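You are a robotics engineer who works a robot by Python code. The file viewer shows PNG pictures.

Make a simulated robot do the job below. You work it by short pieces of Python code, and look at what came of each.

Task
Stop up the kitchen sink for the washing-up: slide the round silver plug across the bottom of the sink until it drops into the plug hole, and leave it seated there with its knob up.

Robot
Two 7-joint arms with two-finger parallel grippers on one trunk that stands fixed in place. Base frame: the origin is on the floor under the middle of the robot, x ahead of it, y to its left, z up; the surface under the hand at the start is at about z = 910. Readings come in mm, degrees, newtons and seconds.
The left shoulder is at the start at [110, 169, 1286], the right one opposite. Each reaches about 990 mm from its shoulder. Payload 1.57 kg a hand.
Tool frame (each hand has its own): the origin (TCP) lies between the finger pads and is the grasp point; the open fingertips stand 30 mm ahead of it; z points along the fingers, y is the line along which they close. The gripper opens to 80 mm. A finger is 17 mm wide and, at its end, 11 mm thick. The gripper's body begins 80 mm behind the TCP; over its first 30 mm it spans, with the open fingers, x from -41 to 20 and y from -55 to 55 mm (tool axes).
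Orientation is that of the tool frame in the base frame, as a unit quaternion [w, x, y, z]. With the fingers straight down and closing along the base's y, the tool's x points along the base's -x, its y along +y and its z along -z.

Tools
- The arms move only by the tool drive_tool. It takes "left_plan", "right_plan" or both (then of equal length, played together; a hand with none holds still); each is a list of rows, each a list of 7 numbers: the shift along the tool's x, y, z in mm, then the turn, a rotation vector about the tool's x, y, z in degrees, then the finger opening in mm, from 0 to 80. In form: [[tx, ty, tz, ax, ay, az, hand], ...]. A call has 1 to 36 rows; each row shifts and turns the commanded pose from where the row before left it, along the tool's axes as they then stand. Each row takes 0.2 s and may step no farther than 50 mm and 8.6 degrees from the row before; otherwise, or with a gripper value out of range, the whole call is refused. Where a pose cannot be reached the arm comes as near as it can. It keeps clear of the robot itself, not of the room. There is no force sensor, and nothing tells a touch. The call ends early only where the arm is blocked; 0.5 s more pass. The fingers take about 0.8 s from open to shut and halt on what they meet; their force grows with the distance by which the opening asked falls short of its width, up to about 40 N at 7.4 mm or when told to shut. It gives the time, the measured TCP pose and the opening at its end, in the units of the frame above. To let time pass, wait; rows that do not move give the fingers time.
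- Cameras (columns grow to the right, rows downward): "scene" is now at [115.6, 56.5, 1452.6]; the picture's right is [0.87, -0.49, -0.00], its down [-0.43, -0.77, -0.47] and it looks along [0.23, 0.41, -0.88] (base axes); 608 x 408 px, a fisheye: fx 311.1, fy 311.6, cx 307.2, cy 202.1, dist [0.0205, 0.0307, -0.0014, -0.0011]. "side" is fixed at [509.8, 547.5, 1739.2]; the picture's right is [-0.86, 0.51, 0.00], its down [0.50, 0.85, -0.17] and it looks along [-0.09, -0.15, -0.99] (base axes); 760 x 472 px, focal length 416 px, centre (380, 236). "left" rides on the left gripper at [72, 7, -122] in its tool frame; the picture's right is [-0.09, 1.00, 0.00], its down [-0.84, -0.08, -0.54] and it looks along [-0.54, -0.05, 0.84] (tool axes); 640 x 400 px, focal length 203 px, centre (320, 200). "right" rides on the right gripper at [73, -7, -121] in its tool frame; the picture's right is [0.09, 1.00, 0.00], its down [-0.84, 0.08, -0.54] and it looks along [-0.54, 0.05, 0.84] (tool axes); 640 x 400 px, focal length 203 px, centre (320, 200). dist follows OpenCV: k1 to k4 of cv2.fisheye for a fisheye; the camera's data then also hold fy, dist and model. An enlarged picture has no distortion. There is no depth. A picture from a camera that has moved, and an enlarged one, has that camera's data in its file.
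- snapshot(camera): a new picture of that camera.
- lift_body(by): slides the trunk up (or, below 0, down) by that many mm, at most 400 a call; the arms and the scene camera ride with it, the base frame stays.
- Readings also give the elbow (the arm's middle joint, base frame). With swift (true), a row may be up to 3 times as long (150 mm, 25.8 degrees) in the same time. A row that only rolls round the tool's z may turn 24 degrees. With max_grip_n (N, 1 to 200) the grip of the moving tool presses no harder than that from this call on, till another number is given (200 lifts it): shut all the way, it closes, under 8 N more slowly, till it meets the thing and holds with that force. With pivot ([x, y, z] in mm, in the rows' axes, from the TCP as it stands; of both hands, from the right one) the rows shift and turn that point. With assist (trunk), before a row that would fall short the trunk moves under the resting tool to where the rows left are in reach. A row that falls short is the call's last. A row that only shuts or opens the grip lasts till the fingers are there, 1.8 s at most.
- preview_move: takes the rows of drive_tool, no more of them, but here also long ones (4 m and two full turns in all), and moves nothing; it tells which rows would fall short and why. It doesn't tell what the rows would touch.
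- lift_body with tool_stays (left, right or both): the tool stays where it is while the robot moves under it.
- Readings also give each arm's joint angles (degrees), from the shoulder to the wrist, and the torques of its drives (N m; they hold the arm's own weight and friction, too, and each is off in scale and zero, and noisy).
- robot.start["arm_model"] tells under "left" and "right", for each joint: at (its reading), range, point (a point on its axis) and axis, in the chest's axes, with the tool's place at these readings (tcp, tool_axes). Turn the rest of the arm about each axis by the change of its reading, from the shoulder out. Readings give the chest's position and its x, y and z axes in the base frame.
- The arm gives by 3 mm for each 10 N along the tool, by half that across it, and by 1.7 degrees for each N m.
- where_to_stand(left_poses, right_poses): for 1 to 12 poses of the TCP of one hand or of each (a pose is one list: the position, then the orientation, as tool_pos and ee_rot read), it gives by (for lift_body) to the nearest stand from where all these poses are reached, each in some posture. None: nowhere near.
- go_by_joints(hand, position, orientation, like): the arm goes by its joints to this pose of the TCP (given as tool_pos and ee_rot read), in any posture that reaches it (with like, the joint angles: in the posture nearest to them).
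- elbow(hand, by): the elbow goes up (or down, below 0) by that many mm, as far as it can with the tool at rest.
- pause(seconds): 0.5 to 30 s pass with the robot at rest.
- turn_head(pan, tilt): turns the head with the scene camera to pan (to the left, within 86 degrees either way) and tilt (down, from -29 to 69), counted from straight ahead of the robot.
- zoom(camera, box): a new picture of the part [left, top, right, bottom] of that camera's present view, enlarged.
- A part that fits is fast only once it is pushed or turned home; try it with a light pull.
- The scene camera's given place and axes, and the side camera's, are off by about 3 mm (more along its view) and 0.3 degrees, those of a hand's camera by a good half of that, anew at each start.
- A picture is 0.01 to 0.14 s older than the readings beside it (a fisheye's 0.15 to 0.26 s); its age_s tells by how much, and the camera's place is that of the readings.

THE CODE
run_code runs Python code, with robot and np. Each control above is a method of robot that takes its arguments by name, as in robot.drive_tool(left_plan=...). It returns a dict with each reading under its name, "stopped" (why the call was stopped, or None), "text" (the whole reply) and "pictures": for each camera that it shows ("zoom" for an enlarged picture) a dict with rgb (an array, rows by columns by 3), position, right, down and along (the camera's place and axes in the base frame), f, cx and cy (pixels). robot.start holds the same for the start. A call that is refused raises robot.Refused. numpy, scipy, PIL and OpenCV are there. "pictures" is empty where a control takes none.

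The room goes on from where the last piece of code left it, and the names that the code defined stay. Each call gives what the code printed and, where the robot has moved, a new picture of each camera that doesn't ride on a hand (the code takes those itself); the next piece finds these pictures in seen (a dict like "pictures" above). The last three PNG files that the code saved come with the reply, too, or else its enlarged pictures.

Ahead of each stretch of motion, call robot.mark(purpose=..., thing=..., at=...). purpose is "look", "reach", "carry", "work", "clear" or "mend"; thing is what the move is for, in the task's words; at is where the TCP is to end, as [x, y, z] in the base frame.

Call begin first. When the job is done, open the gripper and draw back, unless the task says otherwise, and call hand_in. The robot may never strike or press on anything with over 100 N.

Request:
begin()

```text
The code runs in /workdir/runs/start0.
time_s: 0.0
left_tool_pos: [512.0, 67.7, 771.2]
left_ee_rot: [0.0, 0.0, 1.0, 0.0]
left_opening: 80.0
left_joint angles: [4.2, 8.0, -34.2, 25.9, -74.5, -39.4, -18.4]
left_joint torques: [-0.07, 9.25, -4.1, 0.1, 0.02, -0.12, -0.06]
left_elbow: [328.6, 5.8, 991.6]
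right_tool_pos: [601.8, 118.3, 1028.6]
right_ee_rot: [-0.001, 0.0, 1.0, 0.0]
right_opening: 80.1
right_joint angles: [6.3, 37.3, -23.1, 2.7, 17.3, -38.5, 45.4]
right_joint torques: [0.35, 13.33, 3.61, 4.13, -0.1, -0.03, 0.02]
right_elbow: [462.1, -19.3, 1256.3]
trunk travel left (down, up): [-600.0, 290.0]
chest position: [4.0, 0.7, 1200.0]
chest axes: [[1.0, 0.0, -0.0029], [0.0, 1.0, -0.0002], [0.0029, 0.0002, 1.0]]
head pan, tilt: [60.8, 61.9]
at 0 s; pictures: scene, side
```

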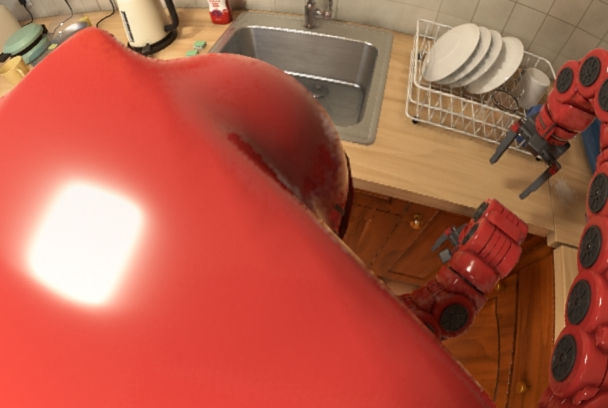

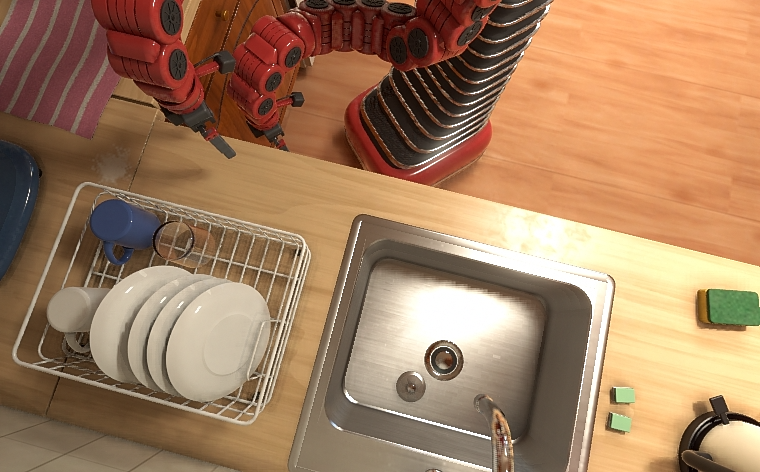

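```python
import json
print(robot.start.keys())
print(robot.start['arm_model'])
for k,v in robot.start['pictures'].items():
    print(k,{a:(b if a!='rgb' else b.shape) for a,b in v.items()})
z1=robot.zoom(camera='side',box=[370,320,490,420])
z2=robot.zoom(camera='side',box=[280,190,640,472])
z3=robot.zoom(camera='scene',box=[200,0,420,160])
for z in (z1,z2,z3):
    print(z['text'])
    print({a:(b if a!='rgb' else b.shape) for a,b in z['pictures']['zoom'].items()})
```

```text
dict_keys(['stopped', 'text', 'time_s', 'left_tool_pos', 'left_ee_rot', 'left_opening', 'left_joint angles', 'left_joint torques', 'left_elbow', 'right_tool_pos', 'right_ee_rot', 'right_opening', 'right_joint angles', 'right_joint torques', 'right_elbow', 'trunk travel left (down, up)', 'chest position', 'chest axes', 'head pan, tilt', 'pictures', 'arm_model'])
{'left': {'at': [4.21, 7.96, -34.17, 25.85, -74.54, -39.35, -18.39], 'range': [[-141.0, 141.0], [-24.0, 37.0], [-36.0, 36.0], [-17.0, 37.0], [-164.0, 164.0], [-39.0, 39.0], [-172.0, 172.0]], 'point': [[106.3, 169.1, 85.9], [130.6, 170.9, -111.4], [175.7, 141.8, -207.5], [325.3, 6.1, -209.0], [373.4, 22.1, -181.7], [507.5, 66.5, -211.1], [507.8, 66.5, -271.1]], 'axis': [[-0.0029, -0.0002, 1.0], [0.2203, -2.9919, 0.0001], [1.8213, 0.1341, 0.8153], [-1.4029, -1.5838, 3.3946], [-0.8351, -0.2778, -0.4748], [0.9446, -2.8474, 0.0044], [-0.0052, -0.0002, 1.0]], 'slides': [False, False, False, False, False, False, False], 'tcp': [508.6, 66.5, -426.1], 'tool_axes': [[-1.0, 0.0006, -0.0052], [0.0006, 1.0, 0.0002], [0.0052, 0.0002, -1.0]]}, 'right': {'at': [6.31, 37.33, -23.09, 2.74, 17.33, -38.47, 45.37], 'range': [[-141.0, 141.0], [-24.0, 37.0], [-36.0, 36.0], [-17.0, 37.0], [-164.0, 164.0], [-39.0, 39.0], [-172.0, 172.0]], 'point': [[106.3, -169.6,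 85.8], [196.6, -179.5, -59.9], [300.9, -168.3, -18.2], [459.1, -19.3, 57.0], [495.5, 17.7, 81.9], [594.8, 118.2, 47.7], [595.1, 118.2, -12.3]], 'axis': [[0.0029, 0.0002, -1.0], [-0.3295, -2.9818, -0.0015], [0.7495, -0.0819, -1.8524], [2.353, -3.0467, 1.0868], [0.6324, 0.6427, 0.4324], [2.1351, -2.1074, 0.0095], [0.0047, 0.0003, -1.0]], 'slides': [False, False, False, False, False, False, False], 'tcp': [595.8, 118.2, -167.3], 'tool_axes': [[-1.0, -0.0001, -0.0047], [-0.0001, 1.0, 0.0003], [0.0047, 0.0003, -1.0]]}}
scene {'position': array([ 115.6,   56.5, 1452.6]), 'right': array([ 0.873 , -0.4876, -0.0024]), 'down': array([-0.4316, -0.7703, -0.4695]), 'along': array([ 0.2271,  0.4109, -0.8829]), 'f': 311.1, 'cx': 307.2, 'cy': 202.1, 'fy': 311.6, 'dist': array([ 0.0205,  0.0307, -0.0014, -0.0011]), 'model': 'fisheye', 'age_s': 0.213, 'rgb': (408, 608, 3)}
right {'position': array([ 528.9,  110.3, 1150.3]), 'right': array([-9.210e-02,  9.957e-01,  9.000e-04]), 'down': array([0.8377, 0.077 , 0.5408]), 'along': array([ 0.5384,  0.0505, -0.8411]), 'f': 202.7, 'cx': 320.0, 'cy': 200.0, 'age_s': 0.046, 'rgb': (400, 640, 3)}
left {'position': array([442.7,  73.6, 892.1]), 'right': array([ 9.270e-02,  9.957e-01, -2.000e-04]), 'down': array([ 0.8374, -0.0779,  0.5411]), 'along': array([ 0.5388, -0.0502, -0.841 ]), 'f': 202.7, 'cx': 320.0, 'cy': 200.0, 'age_s': 0.035, 'rgb': (400, 640, 3)}
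side {'position': array([ 509.8,  547.5, 1739.2]), 'right': array([-0.859,  0.512,  0.   ]), 'down': array([ 0.5045,  0.8464, -0.1706]), 'along': array([-0.0874, -0.1466, -0.9853]), 'f': 416.2, 'cx': 380.0, 'cy': 236.0, 'age_s': 0.038, 'rgb': (472, 760, 3)}
4.72 times; it has an f, cx and cy of its own
{'position': array([ 509.8,  547.5, 1739.2]), 'right': array([-0.859,  0.512,  0.   ]), 'down': array([ 0.5045,  0.8464, -0.1706]), 'along': array([-0.0874, -0.1466, -0.9853]), 'f': 1964.7, 'cx': 144.0, 'cy': -396.5, 'age_s': 0.038, 'rgb': (472, 760, 3)}
1.67 times; it has an f, cx and cy of its own
{'position': array([ 509.8,  547.5, 1739.2]), 'right': array([-0.859,  0.512,  0.   ]), 'down': array([ 0.5045,  0.8464, -0.1706]), 'along': array([-0.0874, -0.1466, -0.9853]), 'f': 696.7, 'cx': 246.1, 'cy': 77.0, 'age_s': 0.038, 'rgb': (472, 760, 3)}
2.30 times; it has an f, cx and cy of its own
{'position': array([ 115.6,   56.5, 1452.6]), 'right': array([ 0.873 , -0.4876, -0.0024]), 'down': array([-0.4316, -0.7703, -0.4695]), 'along': array([ 0.2271,  0.4109, -0.8829]), 'f': 717.0, 'cx': 295.5, 'cy': 632.0, 'age_s': 0.213, 'rgb': (608, 608, 3)}
at 0 s; pictures: 002_zoom.png, 003_zoom.png, 004_zoom.png
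```

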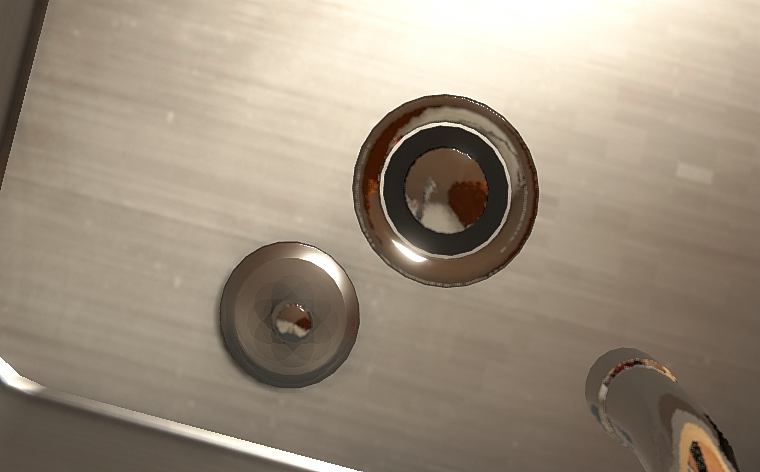

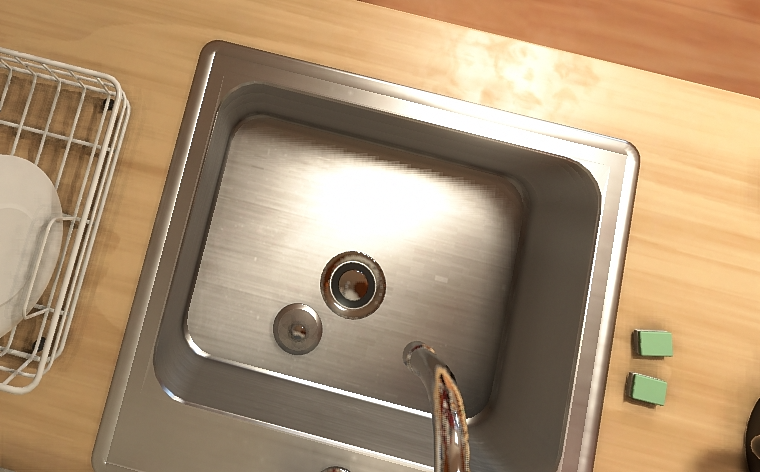

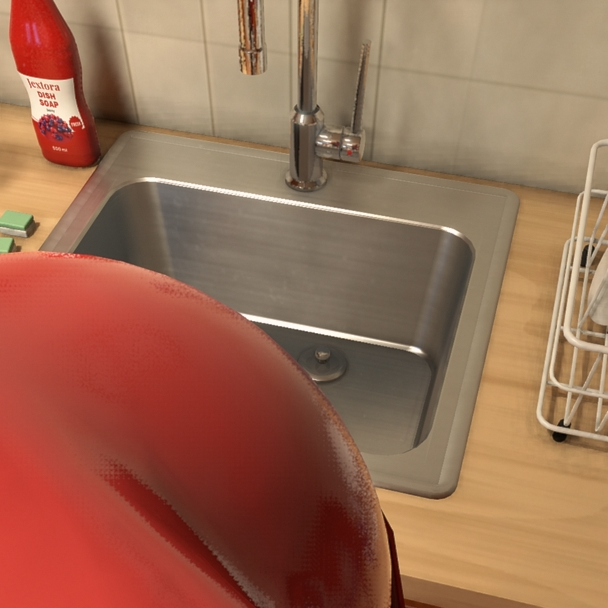

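```python
from PIL import Image
def ray(c,u,v):
    d=c['along']+c['right']*(u-c['cx'])/c['f']+c['down']*(v-c['cy'])/c.get('fy',c['f'])
    return np.array(c['position'],float),d/np.linalg.norm(d)
def onz(c,u,v,z):
    p,d=ray(c,u,v); return p+d*(z-p[2])/d[2]
def tri(*rs):
    A=np.zeros((3,3));b=np.zeros(3)
    for p,d in rs:
        M=np.eye(3)-np.outer(d,d);A+=M;b+=M@p
    x=np.linalg.solve(A,b)
    return x,[float(np.linalg.norm(np.cross(x-p,d))) for p,d in rs]
def proj(c,P):
    q=np.array(P,float)-c['position'];w=q@c['along']
    return np.array([c['cx']+c['f']*(q@c['right'])/w,c['cy']+c['f']*(q@c['down'])/w])
c1,c2,c3=[z['pictures']['zoom'] for z in (z1,z2,z3)]
print('knob',tri(ray(c1,293,321),ray(c3,322,354)))
print('plug',tri(ray(c1,290,314),ray(c3,322,364)))
print('rim corner near right',tri(ray(c2,207,44),ray(c3,450,494)))
print('spout',tri(ray(c2,416,354),ray(c3,253,70)))
z4=robot.zoom(camera='scene',box=[295,70,345,110]);c4=z4['pictures']['zoom'];print(z4['text'])
z5=robot.zoom(camera='side',box=[385,360,440,410]);c5=z5['pictures']['zoom'];print(z5['text'])
Image.fromarray(np.vstack([robot.start['pictures']['left']['rgb'],robot.start['pictures']['right']['rgb']])).save('hands.png')
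Image.fromarray(c4['rgb']).save('c4.png');Image.fromarray(c5['rgb']).save('c5.png')
```

```text
knob (array([537.69049275, 736.599053  , 761.82016614]), [2.0943504230576604, 2.094350423057557])
plug (array([537.89746351, 736.26673684, 744.83331989]), [1.9249619131882518, 1.9249619131881996])
rim corner near right (array([455.86280211, 365.62480152, 911.97279076]), [0.7166796479978484, 0.7166796479978496])
spout (array([ 451.34249392,  734.50318906, 1117.25517128]), [1.8811667702983004, 1.8811667702981991])
7.29 times; it has an f, cx and cy of its own
9.44 times; it has an f, cx and cy of its own
at 0 s; pictures: hands.png, c4.png, c5.png
```

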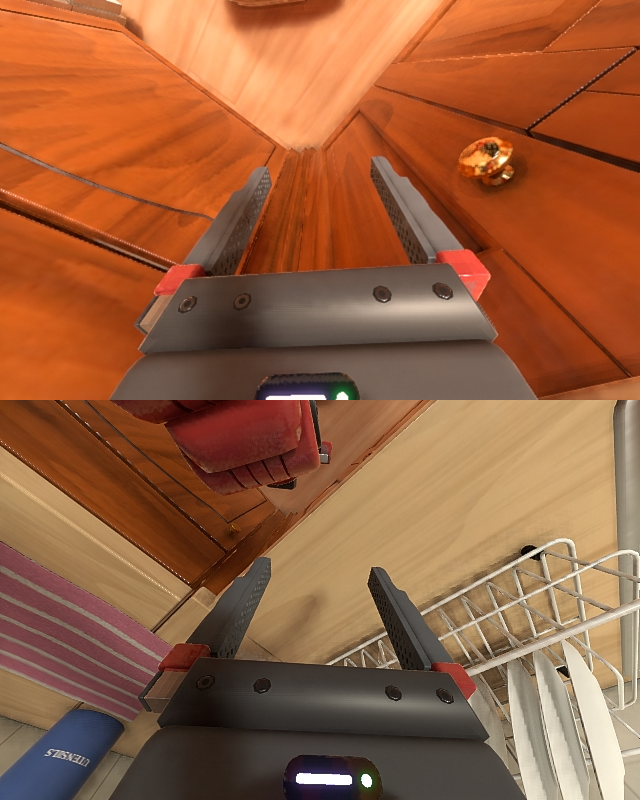

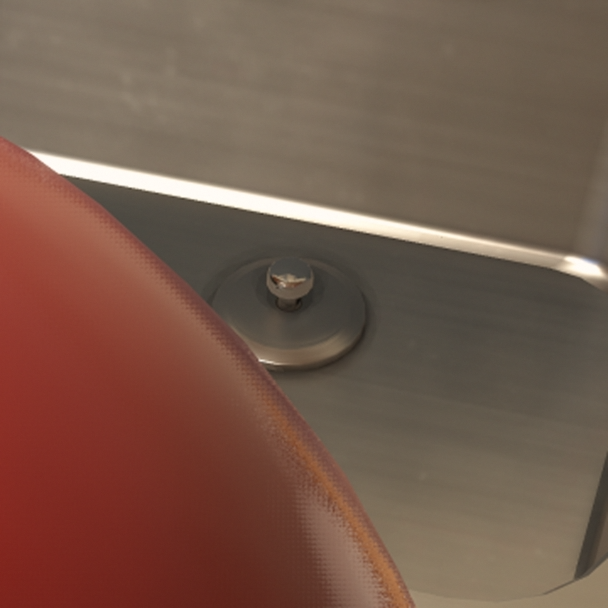

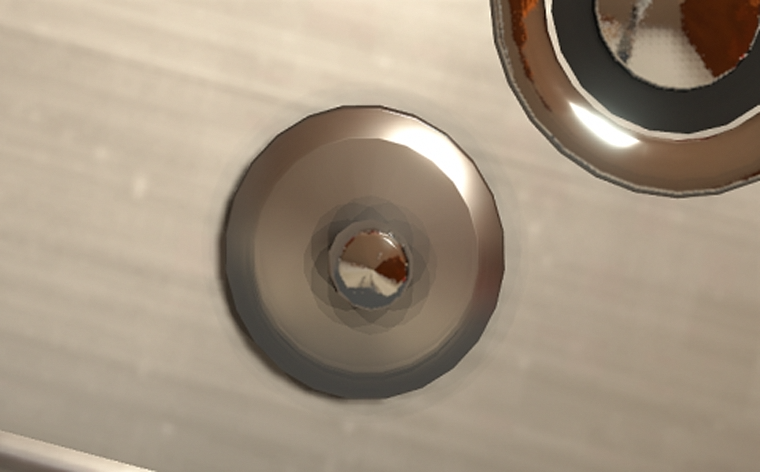

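```python
S=robot.start['pictures']['side']
np.set_printoptions(precision=1,suppress=True)
print('knob',tri(ray(c5,371,267),ray(c4,290,281)))
print('plug',tri(ray(c5,365,252),ray(c4,289,313)))
for z in (735,740,745):
    print(z,'plug',onz(c5,365,252,z),'dia',np.linalg.norm(onz(c5,226,252,z)-onz(c5,504,252,z)),'hole',onz(c1,446,190.5,z),'dia',np.linalg.norm(onz(c1,353,190,z)-onz(c1,539,190,z)),np.linalg.norm(onz(c1,381,190,z)-onz(c1,512,190,z)))
print('rim inner')
for p in [(230,90),(590,165),(155,385),(215,140),(165,300),(400,118),(300,432),(420,460),(595,230),(570,400)]: print(p,onz(c2,*p,912))
print('bottom')
for p in [(245,118),(520,190),(190,345),(480,415),(200,270),(330,385),(500,330)]: print(p,onz(c2,*p,740))
print('counter edge')
for p in [(165,125),(350,167),(600,227),(755,264)]: print(p,onz(S,*p,910))
print('rack')
for p in [(305,238),(255,420),(82,183),(15,360)]: print(p,onz(S,*p,1010))
print('tap base',onz(c3,307,180,912), 'tap body top',)
```

```text
knob (array([538.4, 737. , 761.2]), [1.7256481260179726, 1.7256481260181054])
plug (array([538.3, 736.6, 744.1]), [1.7658995879198855, 1.7658995879197819])
735 plug [540.  737.3 735. ] dia 67.85329816253017 hole [443.2 726.8 735. ] dia 91.74603570264333 64.61683159702298
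740 plug [539.8 736.3 740. ] dia 67.51545063134839 hole [443.5 725.9 740. ] dia 91.28922413272379 64.29509871713337
745 plug [539.7 735.4 745. ] dia 67.17760310016673 hole [443.9 725.  745. ] dia 90.83241256280425 63.97336583724389
rim inner
(230, 90) [461.1 428.1 912. ]
(590, 165) [142.  722.5 912. ]
(155, 385) [703.2 672.8 912. ]
(215, 140) [507.  470.7 912. ]
(165, 300) [648.3 599.  912. ]
(400, 118) [304.1 561.1 912. ]
(300, 432) [589.4 797.7 912. ]
(420, 460) [491.  889.8 912. ]
(595, 230) [180.8 786.6 912. ]
(570, 400) [313.3 923.5 912. ]
bottom
(245, 118) [453.2 449.5 740. ]
(520, 190) [171.2 736.9 740. ]
(190, 345) [677.  678.5 740. ]
(480, 415) [387.2 955.3 740. ]
(200, 270) [615.5 599.7 740. ]
(330, 385) [540.1 820.  740. ]
(500, 330) [302.5 878.9 740. ]
counter edge
(165, 125) [705.5 -14.4 910. ]
(350, 167) [415.3 266.9 910. ]
(600, 227) [ 43.2 636.8 910. ]
(755, 264) [-178.5  856.7  910. ]
rack
(305, 238) [ 561.4  373.9 1010. ]
(255, 420) [ 780.4  598.2 1010. ]
(82, 183) [ 860.5   77.6 1010. ]
(15, 360) [1084.2  305.8 1010. ]
tap base [588.2 875.  912. ] tap body top
at 0 s; pictures: none, as the robot has not moved
```

```python
from scipy.spatial.transform import Rotation as Rot, Slerp
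def q2R(q): return Rot.from_quat([q[1],q[2],q[3],q[0]])
def R2q(R):
    q=R.as_quat(); return [float(q[3]),float(q[0]),float(q[1]),float(q[2])]
R0=q2R([0,0,1,0])
def ori(yaw,tilt,roll=0):
    # yaw: heading (deg from +x) toward which the fingers lean
    return Rot.from_euler('z',yaw,degrees=True)*Rot.from_euler('y',-tilt,degrees=True)*Rot.from_euler('x',roll,degrees=True)*R0
print(ori(45,25).as_matrix().round(2).tolist())
plug=np.array([538.5,736.6,740]);hole=np.array([443.,726.,740])
for yaw in (6,25,45,55,70,96):
    for tilt in (0,10,20,30,40):
        R=ori(yaw,tilt);zt=R.apply([0,0,1])
        ps=[list(map(float,np.array(t)-27*zt))+R2q(R) for t in (plug+[10,0,16],hole+[0,0,12])]
        try:
            r=robot.where_to_stand(left_poses=ps); print(yaw,tilt,r['text'])
        except robot.Refused as e: print(yaw,tilt,'refused',e)
```

```text
[[-0.64, -0.71, 0.3], [-0.64, 0.71, 0.3], [-0.42, 0.0, -0.91]]
6 0 by: None
6 10 by: None
6 20 by: None
6 30 by: None
6 40 by: -300.0
25 0 by: None
25 10 by: None
25 20 by: None
25 30 by: -200.0
25 40 by: -200.0
45 0 by: None
45 10 by: None
45 20 by: None
45 30 by: -200.0
45 40 by: -100.0
55 0 by: None
55 10 by: None
55 20 by: None
55 30 by: -200.0
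55 40 by: -100.0
70 0 by: None
70 10 by: None
70 20 by: None
70 30 by: -200.0
70 40 by: -100.0
96 0 by: None
96 10 by: None
96 20 by: None
96 30 by: None
96 40 by: -300.0
at 0 s; pictures: scene, side
```

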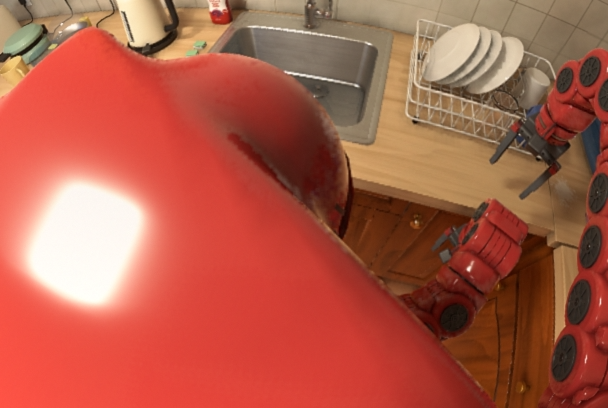

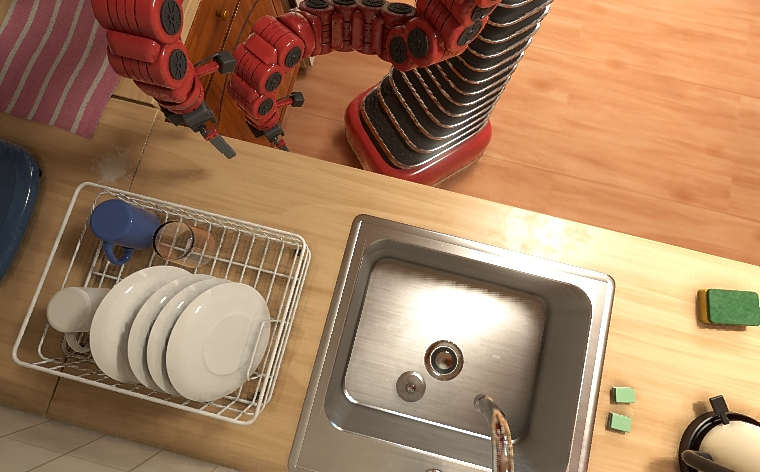

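```python
from scipy.optimize import least_squares
AM=robot.start['arm_model']
def rot(a,deg): return Rot.from_rotvec(np.array(a,float)*np.radians(deg)).as_matrix()
# frame: z down the chain
def chain(q,P,side='left'):
    s=1 if side=='left' else -1
    a0,L2,a1,L3,a2,L4,a3,a4,L6,a5,a6=P
    p=np.array([106.3,169.3,85.9]);R=np.eye(3);pts=[p.copy()];key=[p.copy()];ax=[]
    def adv(l):
        nonlocal p
        p=p+R@np.array([0,0,-l]);pts.append(p.copy())
    def jt(a,d,n=1):
        nonlocal R
        R=R@rot(a,d)
    ax.append(R@[0,0,1]);jt([0,0,1],q[0]);adv(a0)
    for i in range(3):
        jt([0,-1,0],q[1])
        if i<2: adv(L2)
    key.append(p.copy());ax.append(R@[0,-3,0]);adv(a1)
    for i in range(2):
        jt([1,0,0],q[2])
        if i<1: adv(L3)
    key.append(p.copy());ax.append(R@[2,0,0]);adv(a2)
    for i in range(4):
        jt([0,-1,0],q[3])
        if i<3: adv(L4)
    key.append(p.copy());ax.append(R@[0,-4,0]);adv(a3)
    key.append(p.copy());ax.append(R@[0,0,1]);jt([0,0,1],q[4]);adv(a4)
    for i in range(3):
        jt([0,-1,0],q[5])
        if i<2: adv(L6)
    key.append(p.copy());ax.append(R@[0,-3,0]);adv(a5)
    key.append(p.copy());ax.append(R@[0,0,1]);jt([0,0,1],q[6]);adv(a6)
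    M=np.diag([1,s,1])
    return np.array(pts)@M,np.array(key)@M,np.array(ax),R
P0=[84.6,57.7,57.6,57.6,57.6,57.6,57,57,57,60,155]
np.set_printoptions(precision=2,suppress=True)
for side in ('left','right'):
    pts,key,ax,R=chain(AM[side]['at'],P0,side)
    print(side);print(np.hstack([key,AM[side]['point']]));print(np.hstack([ax,AM[side]['axis']]));print(pts[-1],AM[side]['tcp']);print(R)
```

```text
left
[[ 106.3   169.3    85.9   106.3   169.1    85.9 ]
 [ 130.05  171.05 -111.33  130.6   170.9  -111.4 ]
 [ 174.92  141.91 -207.58  175.7   141.8  -207.5 ]
 [ 324.57    6.1  -209.52  325.3     6.1  -209.  ]
 [ 372.26   21.92 -182.61  373.4    22.1  -181.7 ]
 [ 507.44   66.71 -210.77  507.5    66.5  -211.1 ]
 [ 507.56   66.71 -270.77  507.8    66.5  -271.1 ]]
[[ 0.    0.    1.   -0.   -0.    1.  ]
 [ 0.22 -2.99  0.    0.22 -2.99  0.  ]
 [ 1.82  0.13  0.81  1.82  0.13  0.82]
 [-1.39 -1.58  3.4  -1.4  -1.58  3.39]
 [-0.84 -0.28 -0.47 -0.84 -0.28 -0.47]
 [ 0.94 -2.85  0.    0.94 -2.85  0.  ]
 [-0.   -0.    1.   -0.01 -0.    1.  ]]
[ 507.88   66.73 -425.77] [508.6, 66.5, -426.1]
[[ 1.  0. -0.]
 [-0.  1. -0.]
 [ 0.  0.  1.]]
right
[[ 106.3  -169.3    85.9   106.3  -169.6    85.8 ]
 [ 196.38 -179.26  -59.84  196.6  -179.5   -59.9 ]
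 [ 300.79 -168.08  -18.44  300.9  -168.3   -18.2 ]
 [ 459.29  -19.02   56.35  459.1   -19.3    57.  ]
 [ 495.4    17.61   80.91  495.5    17.7    81.9 ]
 [ 595.57  119.     48.13  594.8   118.2    47.7 ]
 [ 595.72  119.03  -11.87  595.1   118.2   -12.3 ]]
[[ 0.    0.    1.    0.    0.   -1.  ]
 [ 0.33 -2.98  0.   -0.33 -2.98 -0.  ]
 [-0.74 -0.08  1.85  0.75 -0.08 -1.85]
 [-2.36 -3.05 -1.08  2.35 -3.05  1.09]
 [-0.63  0.64 -0.43  0.63  0.64  0.43]
 [-2.13 -2.11 -0.    2.14 -2.11  0.01]
 [-0.    0.    1.    0.    0.   -1.  ]]
[ 596.08  119.08 -166.87] [595.8, 118.2, -167.3]
[[ 1. -0. -0.]
 [ 0.  1.  0.]
 [ 0. -0.  1.]]
at 0 s; pictures: none, as the robot has not moved
```

```python
RNG=np.array(AM['left']['range'])
CH0=np.array(robot.start['chest position']);CA=np.array(robot.start['chest axes']).T
def fk(q,dz=0,side='left'):
    pts,key,ax,R=chain(q,P0,side)
    pts=pts@CA.T+CH0+[0,0,dz]
    M=np.diag([1,1 if side=='left' else -1,1])
    return pts,CA@M@R@M@np.diag([-1,1,-1])
pts,R=fk(robot.start['left_joint angles']);print(pts[-1],pts[9])
def uw(p):
    p=np.atleast_2d(p);return np.c_[(p[:,0]+p[:,1])/2**.5,(p[:,1]-p[:,0])/2**.5,p[:,2]]
def xy(u,w,z): return np.array([(u-w)/2**.5,(u+w)/2**.5,z])
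def dcounter(P):
    U=uw(P);u,w,z=U.T
    inside=(u>612)&(u<975)&(w>-32)&(w<425)
    dh=np.where(inside,np.minimum.reduce([u-612,975-u,w+32,425-w]),np.maximum(482-u,0))
    d=np.hypot(dh,np.maximum(z-913,0))
    return np.where(inside,np.minimum(d,z-740),d)
def dense(pts,n=4):
    return np.vstack([np.linspace(a,b,n,endpoint=False) for a,b in zip(pts[:-1],pts[1:])]+[pts[-1:]])
def ik(p,R,dz,q0,wreg=0.02,marg=0):
    def f(q):
        pts,Rr=fk(q,dz)
        return np.r_[pts[-1]-p,np.degrees(Rot.from_matrix(Rr.T@R).as_rotvec())*4,wreg*(q-q0)*[1,3,2,4,1,3,1]]
    lo,hi=RNG[:,0]+marg,RNG[:,1]-marg
    s=least_squares(f,np.clip(q0,lo+1e-3,hi-1e-3),bounds=(lo,hi),max_nfev=60)
    return s.x,np.linalg.norm(s.fun[:6])
for dz in (0,-50,-100,-150,-200):
  for tilt in (30,35,40,45,50):
    R=ori(52,tilt).as_matrix();out=[]
    for t in (plug+[5,5,14],hole+[0,0,10]):
        p=t-25*R[:,2]
        q,e=ik(p,R,dz,np.array([52,28,0,0,0,-15,0.]))
        pts,_=fk(q,dz);D=dense(pts[:-1])
        out.append(f"e={e:5.1f} q={np.round(q,0)} clr={dcounter(D).min():.0f} sp={np.linalg.norm(D-[451,734,1117],axis=1).min():.0f}")
    print(dz,tilt,*out,sep=' | ')
```

```text
[511.02  67.09 773.86] [328.27   6.89 990.25]
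0 | 30 | e=  0.0 q=[54. 32. -0. -9.  1. -9. -2.] clr=156 sp=160 | e=  0.0 q=[ 37.  37.  22. -17.   3.  -4. -34.] clr=105 sp=197
0 | 35 | e=  0.1 q=[ 47.  19.   4.  11.   6. -22.  -1.] clr=58 sp=193 | e=  0.1 q=[ 17.  36.  36. -13.  21.  -6. -59.] clr=83 sp=222
0 | 40 | e=  0.0 q=[ 53.  17.   0.  13.   1. -21.  -1.] clr=34 sp=212 | e=  0.5 q=[  22.   37.   36.  -16.   69.   -3. -113.] clr=62 sp=243
0 | 45 | e=  0.0 q=[ 53.  15.   0.  15.   1. -20.  -1.] clr=14 sp=231 | e=  6.1 q=[  23.   36.   36.  -17.  105.   -5. -149.] clr=44 sp=262
0 | 50 | e=  0.1 q=[ 34.  14.  14.  14.  19. -16.   3.] clr=6 sp=251 | e=  0.1 q=[ 40.   7.  21.  20.  35. -18.   7.] clr=3 sp=288
-50 | 30 | e=  0.0 q=[ 52.  35.   1. -12.   1.  -9.  -3.] clr=156 sp=160 | e=  6.4 q=[ 15.  37.  36. -10.  -4. -11. -35.] clr=109 sp=196
-50 | 35 | e=  0.0 q=[ 46.  36.   6. -15.   0.  -5.  -7.] clr=146 sp=179 | e= 18.0 q=[ 16.  37.  36. -11.   2.  -9. -41.] clr=96 sp=209
-50 | 40 | e=  0.0 q=[ 52.  17.   1.  16.   2. -25.  -1.] clr=0 sp=212 | e= 27.9 q=[ 18.  37.  36. -12.  15.  -7. -55.] clr=78 sp=227
-50 | 45 | e=  0.0 q=[ 53.  15.   0.  17.   1. -23.  -1.] clr=0 sp=231 | e= 34.7 q=[ 21.  37.  36. -14.  53.  -5. -95.] clr=52 sp=253
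-50 | 50 | e=  0.0 q=[ 52.  14.   1.  18.   2. -21.  -1.] clr=0 sp=251 | e=  0.0 q=[ 60.   9.   4.  24.  14. -25.  -6.] clr=0 sp=288
-100 | 30 | e=  0.0 q=[ 32.  37.  16. -11.  -7. -12.  -9.] clr=154 sp=163 | e= 18.0 q=[ 11.  37.  36.  -6.  -6. -16. -31.] clr=120 sp=185
-100 | 35 | e=  0.0 q=[ 10.  33.  30.  -4.   5. -15. -23.] clr=115 sp=189 | e= 31.8 q=[ 13.  37.  36.  -7.  -3. -15. -35.] clr=111 sp=193
-100 | 40 | e=  0.0 q=[  3.  32.  34.  -4.  12. -13. -29.] clr=96 sp=210 | e= 44.6 q=[ 14.  37.  36.  -8.   2. -13. -40.] clr=98 sp=205
-100 | 45 | e=  0.0 q=[ 53.  16.   0.  19.   1. -26.  -1.] clr=0 sp=231 | e= 56.1 q=[ 16.  37.  36.  -9.  11. -10. -50.] clr=79 sp=223
-100 | 50 | e=  0.0 q=[ 53.  15.   0.  20.   1. -24.  -1.] clr=0 sp=251 | e=  0.0 q=[ 61.  10.   4.  26.  14. -28.  -4.] clr=0 sp=288
-150 | 30 | e=  0.0 q=[ 51.  24.   2.  13.   2. -31.  -1.] clr=0 sp=177 | e= 22.4 q=[  9.  37.  36.  -3.  -7. -21. -30.] clr=118 sp=180
-150 | 35 | e=  0.0 q=[ 53.  21.   1.  16.   1. -31.  -1.] clr=0 sp=195 | e= 37.4 q=[ 10.  37.  36.  -3.  -4. -20. -32.] clr=112 sp=185
-150 | 40 | e=  0.0 q=[ 53.  19.   0.  18.   1. -30.  -1.] clr=0 sp=212 | e=  0.1 q=[ 42.  14.  26.  23.  45. -31.   8.] clr=0 sp=247
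-150 | 45 | e=  0.0 q=[ 53.  17.   0.  20.   1. -29.  -1.] clr=0 sp=231 | e=  0.0 q=[ 60.  13.   4.  27.  15. -33.  -2.] clr=0 sp=268
-150 | 50 | e=  0.0 q=[ 53.  16.   0.  21.   1. -27.  -1.] clr=0 sp=251 | e=  0.0 q=[ 61.  12.   4.  27.  15. -31.  -3.] clr=0 sp=288
-200 | 30 | e=  0.0 q=[ 26.  28.  19.   9.  10. -30.  -8.] clr=0 sp=177 | e=  0.0 q=[ 50.  20.  13.  22.  24. -39.  -0.] clr=0 sp=206
-200 | 35 | e=  0.0 q=[ 52.  23.   1.  16.   1. -33.  -1.] clr=0 sp=195 | e=  0.0 q=[ 58.  18.   5.  24.  15. -39.  -2.] clr=0 sp=226
-200 | 40 | e=  0.0 q=[ 53.  21.   0.  19.   1. -33.  -1.] clr=0 sp=212 | e=  0.0 q=[ 60.  17.   5.  26.  16. -38.  -1.] clr=0 sp=247
-200 | 45 | e=  0.0 q=[ 53.  19.   0.  21.   1. -32.  -1.] clr=0 sp=231 | e=  0.0 q=[ 61.  15.   5.  27.  16. -36.  -1.] clr=0 sp=268
-200 | 50 | e=  0.0 q=[ 53.  18.   0.  22.   2. -30.  -1.] clr=0 sp=251 | e=  0.0 q=[ 61.  13.   4.  28.  16. -34.  -1.] clr=0 sp=288
at 0 s; pictures: none, as the robot has not moved
```

```python
np.set_printoptions(precision=1,suppress=True,linewidth=200)
for dz in (50,0,-50):
  for tilt in (10,15,20,25,30,35):
    R=ori(52,tilt).as_matrix();out=[]
    for t in (plug+[5,5,14],hole+[0,0,10]):
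        p=t-25*R[:,2]
        q,e=ik(p,R,dz,np.array([52,33,0,-9,0,-9,0.]))
        pts,_=fk(q,dz);D=dense(pts[:-1])
        out.append(f"e={e:5.1f} q={np.round(q,0)} clr={dcounter(D).min():.0f} sp={np.linalg.norm(D-[451,734,1117],axis=1).min():.0f}")
    print(dz,tilt,*out,sep=' | ')
def rows_between(p0,Ra,p1,Rb,n,h0,h1=None):
    h1=h0 if h1 is None else h1
    sl=Slerp([0,1],Rot.concatenate([Ra,Rb]));rows=[];p=np.array(p0,float);R=Ra
    for i in range(1,n+1):
        s=i/n;pn=np.array(p0)*(1-s)+np.array(p1)*s;Rn=sl(s)
        rows.append([*map(float,R.inv().apply(pn-p)),*map(float,np.degrees((R.inv()*Rn).as_rotvec())),float(h0+(h1-h0)*s)]);p,R=pn,Rn
    return rows
st=robot.start
W=[(np.array(st['left_tool_pos']),q2R(st['left_ee_rot'])),(xy(380,-120,860),ori(15,5)),(xy(420,20,1000),ori(35,20)),(xy(680,100,1000),ori(52,30)),(plug+[-8,-8,60],ori(52,30)),(plug+[-8,-8,36],ori(52,30)),(hole+[-8,-8,36],ori(52,30))]
rows=[]
for a,b in zip(W[:-1],W[1:]): rows+=rows_between(*a,*b,1,80)
r=robot.preview_move(left_plan=rows);print(r['text']);print(r.keys())
```

```text
50 | 10 | e= 54.0 q=[ 53.  26.   0.  -0.   0. -20.  -1.] clr=161 sp=135 | e=  6.3 q=[ 60.  26.   0.   0.   2. -22.  -8.] clr=169 sp=124
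50 | 15 | e= 39.6 q=[ 53.  26.   0.  -0.   0. -18.  -1.] clr=158 sp=140 | e=  0.0 q=[ 60.  30.   0.  -7.   3. -15. -10.] clr=166 sp=133
50 | 20 | e= 25.7 q=[ 53.  26.   0.  -0.   1. -17.  -1.] clr=157 sp=147 | e=  0.0 q=[ 60.  32.   0. -12.   6. -10. -13.] clr=146 sp=152
50 | 25 | e= 12.3 q=[ 53.  25.   0.  -0.   1. -16.  -1.] clr=152 sp=155 | e=  0.0 q=[ 63.  33.  -2. -15.  14.  -5. -20.] clr=126 sp=173
50 | 30 | e=  0.1 q=[ 53.  26.  -0.  -2.   1. -13.  -2.] clr=147 sp=164 | e=  0.1 q=[ 36.  33.  20. -14.  30.  -4. -53.] clr=105 sp=196
50 | 35 | e=  0.0 q=[54. 29. -1. -9.  2. -6. -2.] clr=143 sp=180 | e=  0.1 q=[ 14.  29.  32. -10.  45.  -8. -64.] clr=83 sp=223
0 | 10 | e= 44.1 q=[ 53.  28.   0.  -0.   0. -22.  -1.] clr=149 sp=130 | e=  0.0 q=[ 59.  30.   0.  -5.   2. -21.  -9.] clr=180 sp=116
0 | 15 | e= 29.1 q=[ 53.  28.   0.  -0.   0. -21.  -1.] clr=147 sp=135 | e=  0.0 q=[ 59.  34.   1. -11.   3. -14. -11.] clr=166 sp=132
0 | 20 | e= 14.5 q=[ 53.  27.   0.  -0.   1. -20.  -1.] clr=144 sp=140 | e=  0.0 q=[ 58.  35.   2. -15.   5.  -9. -14.] clr=146 sp=152
0 | 25 | e=  0.4 q=[ 53.  27.   0.  -1.   1. -18.  -1.] clr=142 sp=147 | e=  0.0 q=[ 51.  36.   9. -17.   5.  -6. -22.] clr=126 sp=173
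0 | 30 | e=  0.0 q=[53. 32. -0. -9.  1. -9. -2.] clr=156 sp=160 | e=  0.0 q=[ 37.  37.  22. -17.   3.  -4. -34.] clr=105 sp=197
0 | 35 | e=  0.0 q=[ 54.  33.  -1. -13.   3.  -5.  -3.] clr=146 sp=179 | e=  0.1 q=[ 23.  37.  33. -15.  21.  -4. -61.] clr=83 sp=221
-50 | 10 | e= 37.3 q=[ 53.  29.   0.   0.   0. -24.  -1.] clr=142 sp=128 | e=  0.0 q=[ 59.  34.   1.  -8.   1. -20.  -9.] clr=180 sp=115
-50 | 15 | e= 21.9 q=[ 53.  29.   0.  -0.   0. -23.  -1.] clr=138 sp=132 | e=  0.0 q=[ 58.  37.   2. -13.   2. -15. -11.] clr=166 sp=133
-50 | 20 | e=  6.8 q=[ 53.  29.   0.  -0.   0. -22.  -1.] clr=135 sp=136 | e=  0.0 q=[ 30.  37.  24. -11. -10. -14. -20.] clr=146 sp=156
-50 | 25 | e=  0.0 q=[ 53.  33.   0.  -7.   1. -15.  -1.] clr=142 sp=144 | e=  0.0 q=[ 18.  37.  33. -10.  -8. -13. -28.] clr=125 sp=179
-50 | 30 | e=  0.0 q=[ 53.  35.   0. -12.   1.  -9.  -2.] clr=156 sp=160 | e=  6.4 q=[ 15.  37.  36. -10.  -4. -11. -35.] clr=109 sp=196
-50 | 35 | e=  0.0 q=[ 53.  36.   0. -15.   3.  -5.  -4.] clr=146 sp=179 | e= 18.0 q=[ 16.  37.  36. -11.   2.  -9. -41.] clr=96 sp=209
left hand would fall short: row 1, 2, 3, 4 (row 1: joint 3, 4, 6 at its end (1 is at the shoulder); short by 95.0 mm and 7.0 degrees; another posture of the arm reaches the last pose; with assist the robot looks for a place from which the rows are in reach)
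dict_keys(['stopped', 'text', 'left hand would fall short', 'pictures'])
at 0 s; pictures: scene, side
```

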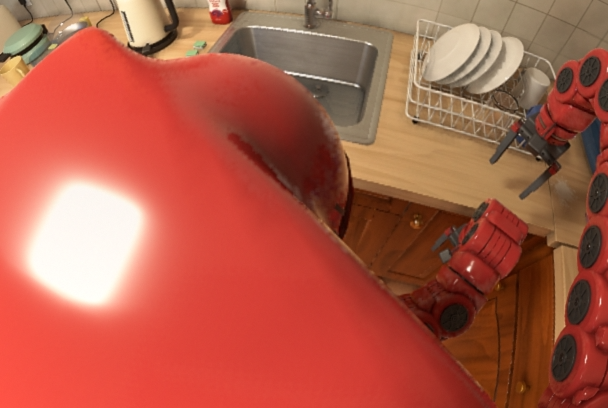

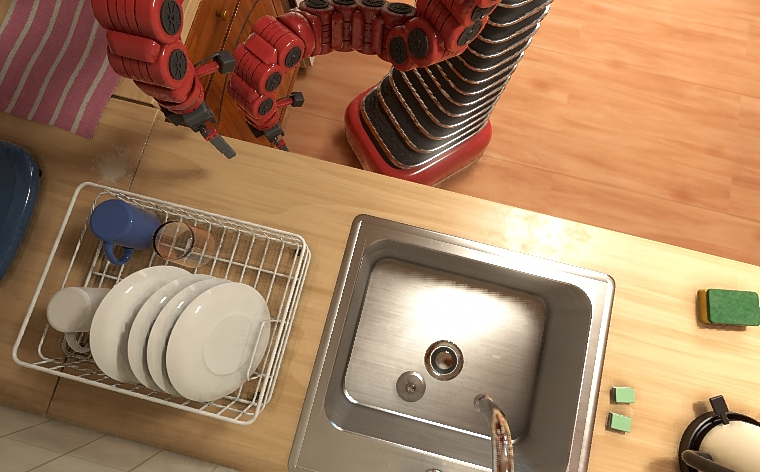

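```python
za=robot.zoom(camera='side',box=[80,0,330,170]);zb=robot.zoom(camera='right',box=[180,130,460,305]);zc=robot.zoom(camera='scene',box=[400,40,608,380])
for dz in (0,-40):
 for yaw in (30,36,42):
  for tilt in (30,34,38):
    R=ori(yaw,tilt).as_matrix();out=[];h=np.array([np.cos(np.radians(yaw)),np.sin(np.radians(yaw)),0])
    for t in (plug+h*30+[6,0,2],hole+h*25+[0,0,2]):
        p=t-R@[8.5,0,30]
        q,e=ik(p,R,dz,np.array([60,33,-5,-9,0,-9,0.]))
        pts,_=fk(q,dz);D=dense(pts[:-1])
        out.append(f"e={e:5.1f} q={np.round(q,0)} clr={dcounter(D).min():.0f} sp={np.linalg.norm(D-[451,734,1117],axis=1).min():.0f}")
    print(dz,yaw,tilt,*out,sep=' | ')
```

```text
0 | 30 | 30 | e= 18.1 q=[ 56.  27.   0.  -1.  17. -16. -34.] clr=130 sp=151 | e=  0.0 q=[ 94.  31. -21.  -8.  24. -12. -39.] clr=127 sp=179
0 | 30 | 34 | e=  9.2 q=[ 57.  26.   1.  -1.  21. -15. -38.] clr=122 sp=158 | e=  0.0 q=[103.  30. -26.  -7.  22. -11. -38.] clr=108 sp=199
0 | 30 | 38 | e=  1.1 q=[ 58.  26.   0.  -1.  26. -14. -42.] clr=113 sp=168 | e=  0.0 q=[110.  28. -29.  -6.  21. -10. -39.] clr=89 sp=217
0 | 36 | 30 | e= 15.2 q=[ 55.  27.   0.  -1.  13. -16. -26.] clr=130 sp=153 | e=  0.0 q=[ 94.  32. -22.  -9.  22. -10. -30.] clr=126 sp=178
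0 | 36 | 34 | e=  5.6 q=[ 56.  26.   0.  -1.  16. -15. -29.] clr=122 sp=160 | e=  0.0 q=[103.  31. -27.  -8.  20.  -9. -28.] clr=107 sp=198
0 | 36 | 38 | e=  0.0 q=[ 65.  28.  -6.  -4.  18. -11. -31.] clr=123 sp=170 | e=  0.0 q=[110.  29. -30.  -7.  18.  -8. -28.] clr=88 sp=217
0 | 42 | 30 | e= 13.1 q=[ 54.  27.   0.  -1.   9. -15. -17.] clr=131 sp=156 | e=  0.0 q=[ 91.  33. -21. -11.  21.  -8. -22.] clr=126 sp=178
0 | 42 | 34 | e=  2.9 q=[ 55.  26.   0.  -1.  11. -14. -19.] clr=123 sp=163 | e=  0.0 q=[101.  32. -27. -10.  18.  -7. -18.] clr=107 sp=198
0 | 42 | 38 | e=  0.0 q=[ 65.  29.  -7.  -5.  12.  -9. -19.] clr=129 sp=173 | e=  0.0 q=[108.  31. -31.  -9.  15.  -6. -15.] clr=88 sp=217
-40 | 30 | 30 | e= 10.1 q=[ 56.  28.   0.  -0.  16. -18. -33.] clr=122 sp=146 | e=  0.0 q=[100.  33. -25.  -8.  27. -13. -35.] clr=125 sp=180
-40 | 30 | 34 | e=  0.6 q=[ 57.  28.   0.  -1.  20. -17. -36.] clr=116 sp=153 | e=  0.0 q=[108.  32. -30.  -6.  25. -12. -34.] clr=105 sp=200
-40 | 30 | 38 | e=  0.0 q=[ 73.  30. -10.  -5.  23. -12. -37.] clr=121 sp=165 | e=  0.0 q=[114.  31. -32.  -6.  26. -11. -37.] clr=87 sp=218
-40 | 36 | 30 | e=  7.1 q=[ 55.  28.   0.  -1.  12. -18. -25.] clr=122 sp=148 | e=  0.0 q=[ 98.  34. -26.  -9.  27. -11. -28.] clr=125 sp=179
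-40 | 36 | 34 | e=  0.0 q=[ 62.  30.  -4.  -4.  15. -14. -27.] clr=132 sp=155 | e=  0.0 q=[109.  33. -31.  -7.  23. -11. -24.] clr=105 sp=199
-40 | 36 | 38 | e=  0.0 q=[ 73.  31. -12.  -6.  19. -10. -27.] clr=126 sp=169 | e=  0.0 q=[115.  32. -34.  -7.  22.  -9. -25.] clr=86 sp=218
-40 | 42 | 30 | e=  4.9 q=[ 54.  28.   0.  -1.   8. -17. -16.] clr=123 sp=151 | e=  0.0 q=[ 97.  35. -26. -10.  26. -10. -19.] clr=125 sp=179
-40 | 42 | 34 | e=  0.0 q=[ 62.  31.  -5.  -6.  10. -12. -16.] clr=135 sp=158 | e=  0.0 q=[107.  34. -32.  -9.  22.  -9. -14.] clr=106 sp=199
-40 | 42 | 38 | e=  0.0 q=[ 71.  32. -11.  -8.  14.  -8. -16.] clr=132 sp=172 | e=  0.0 q=[114.  33. -36.  -8.  18.  -8. -12.] clr=87 sp=218
at 0 s; pictures: 040_zoom.png, 041_zoom.png, 042_zoom.png
```

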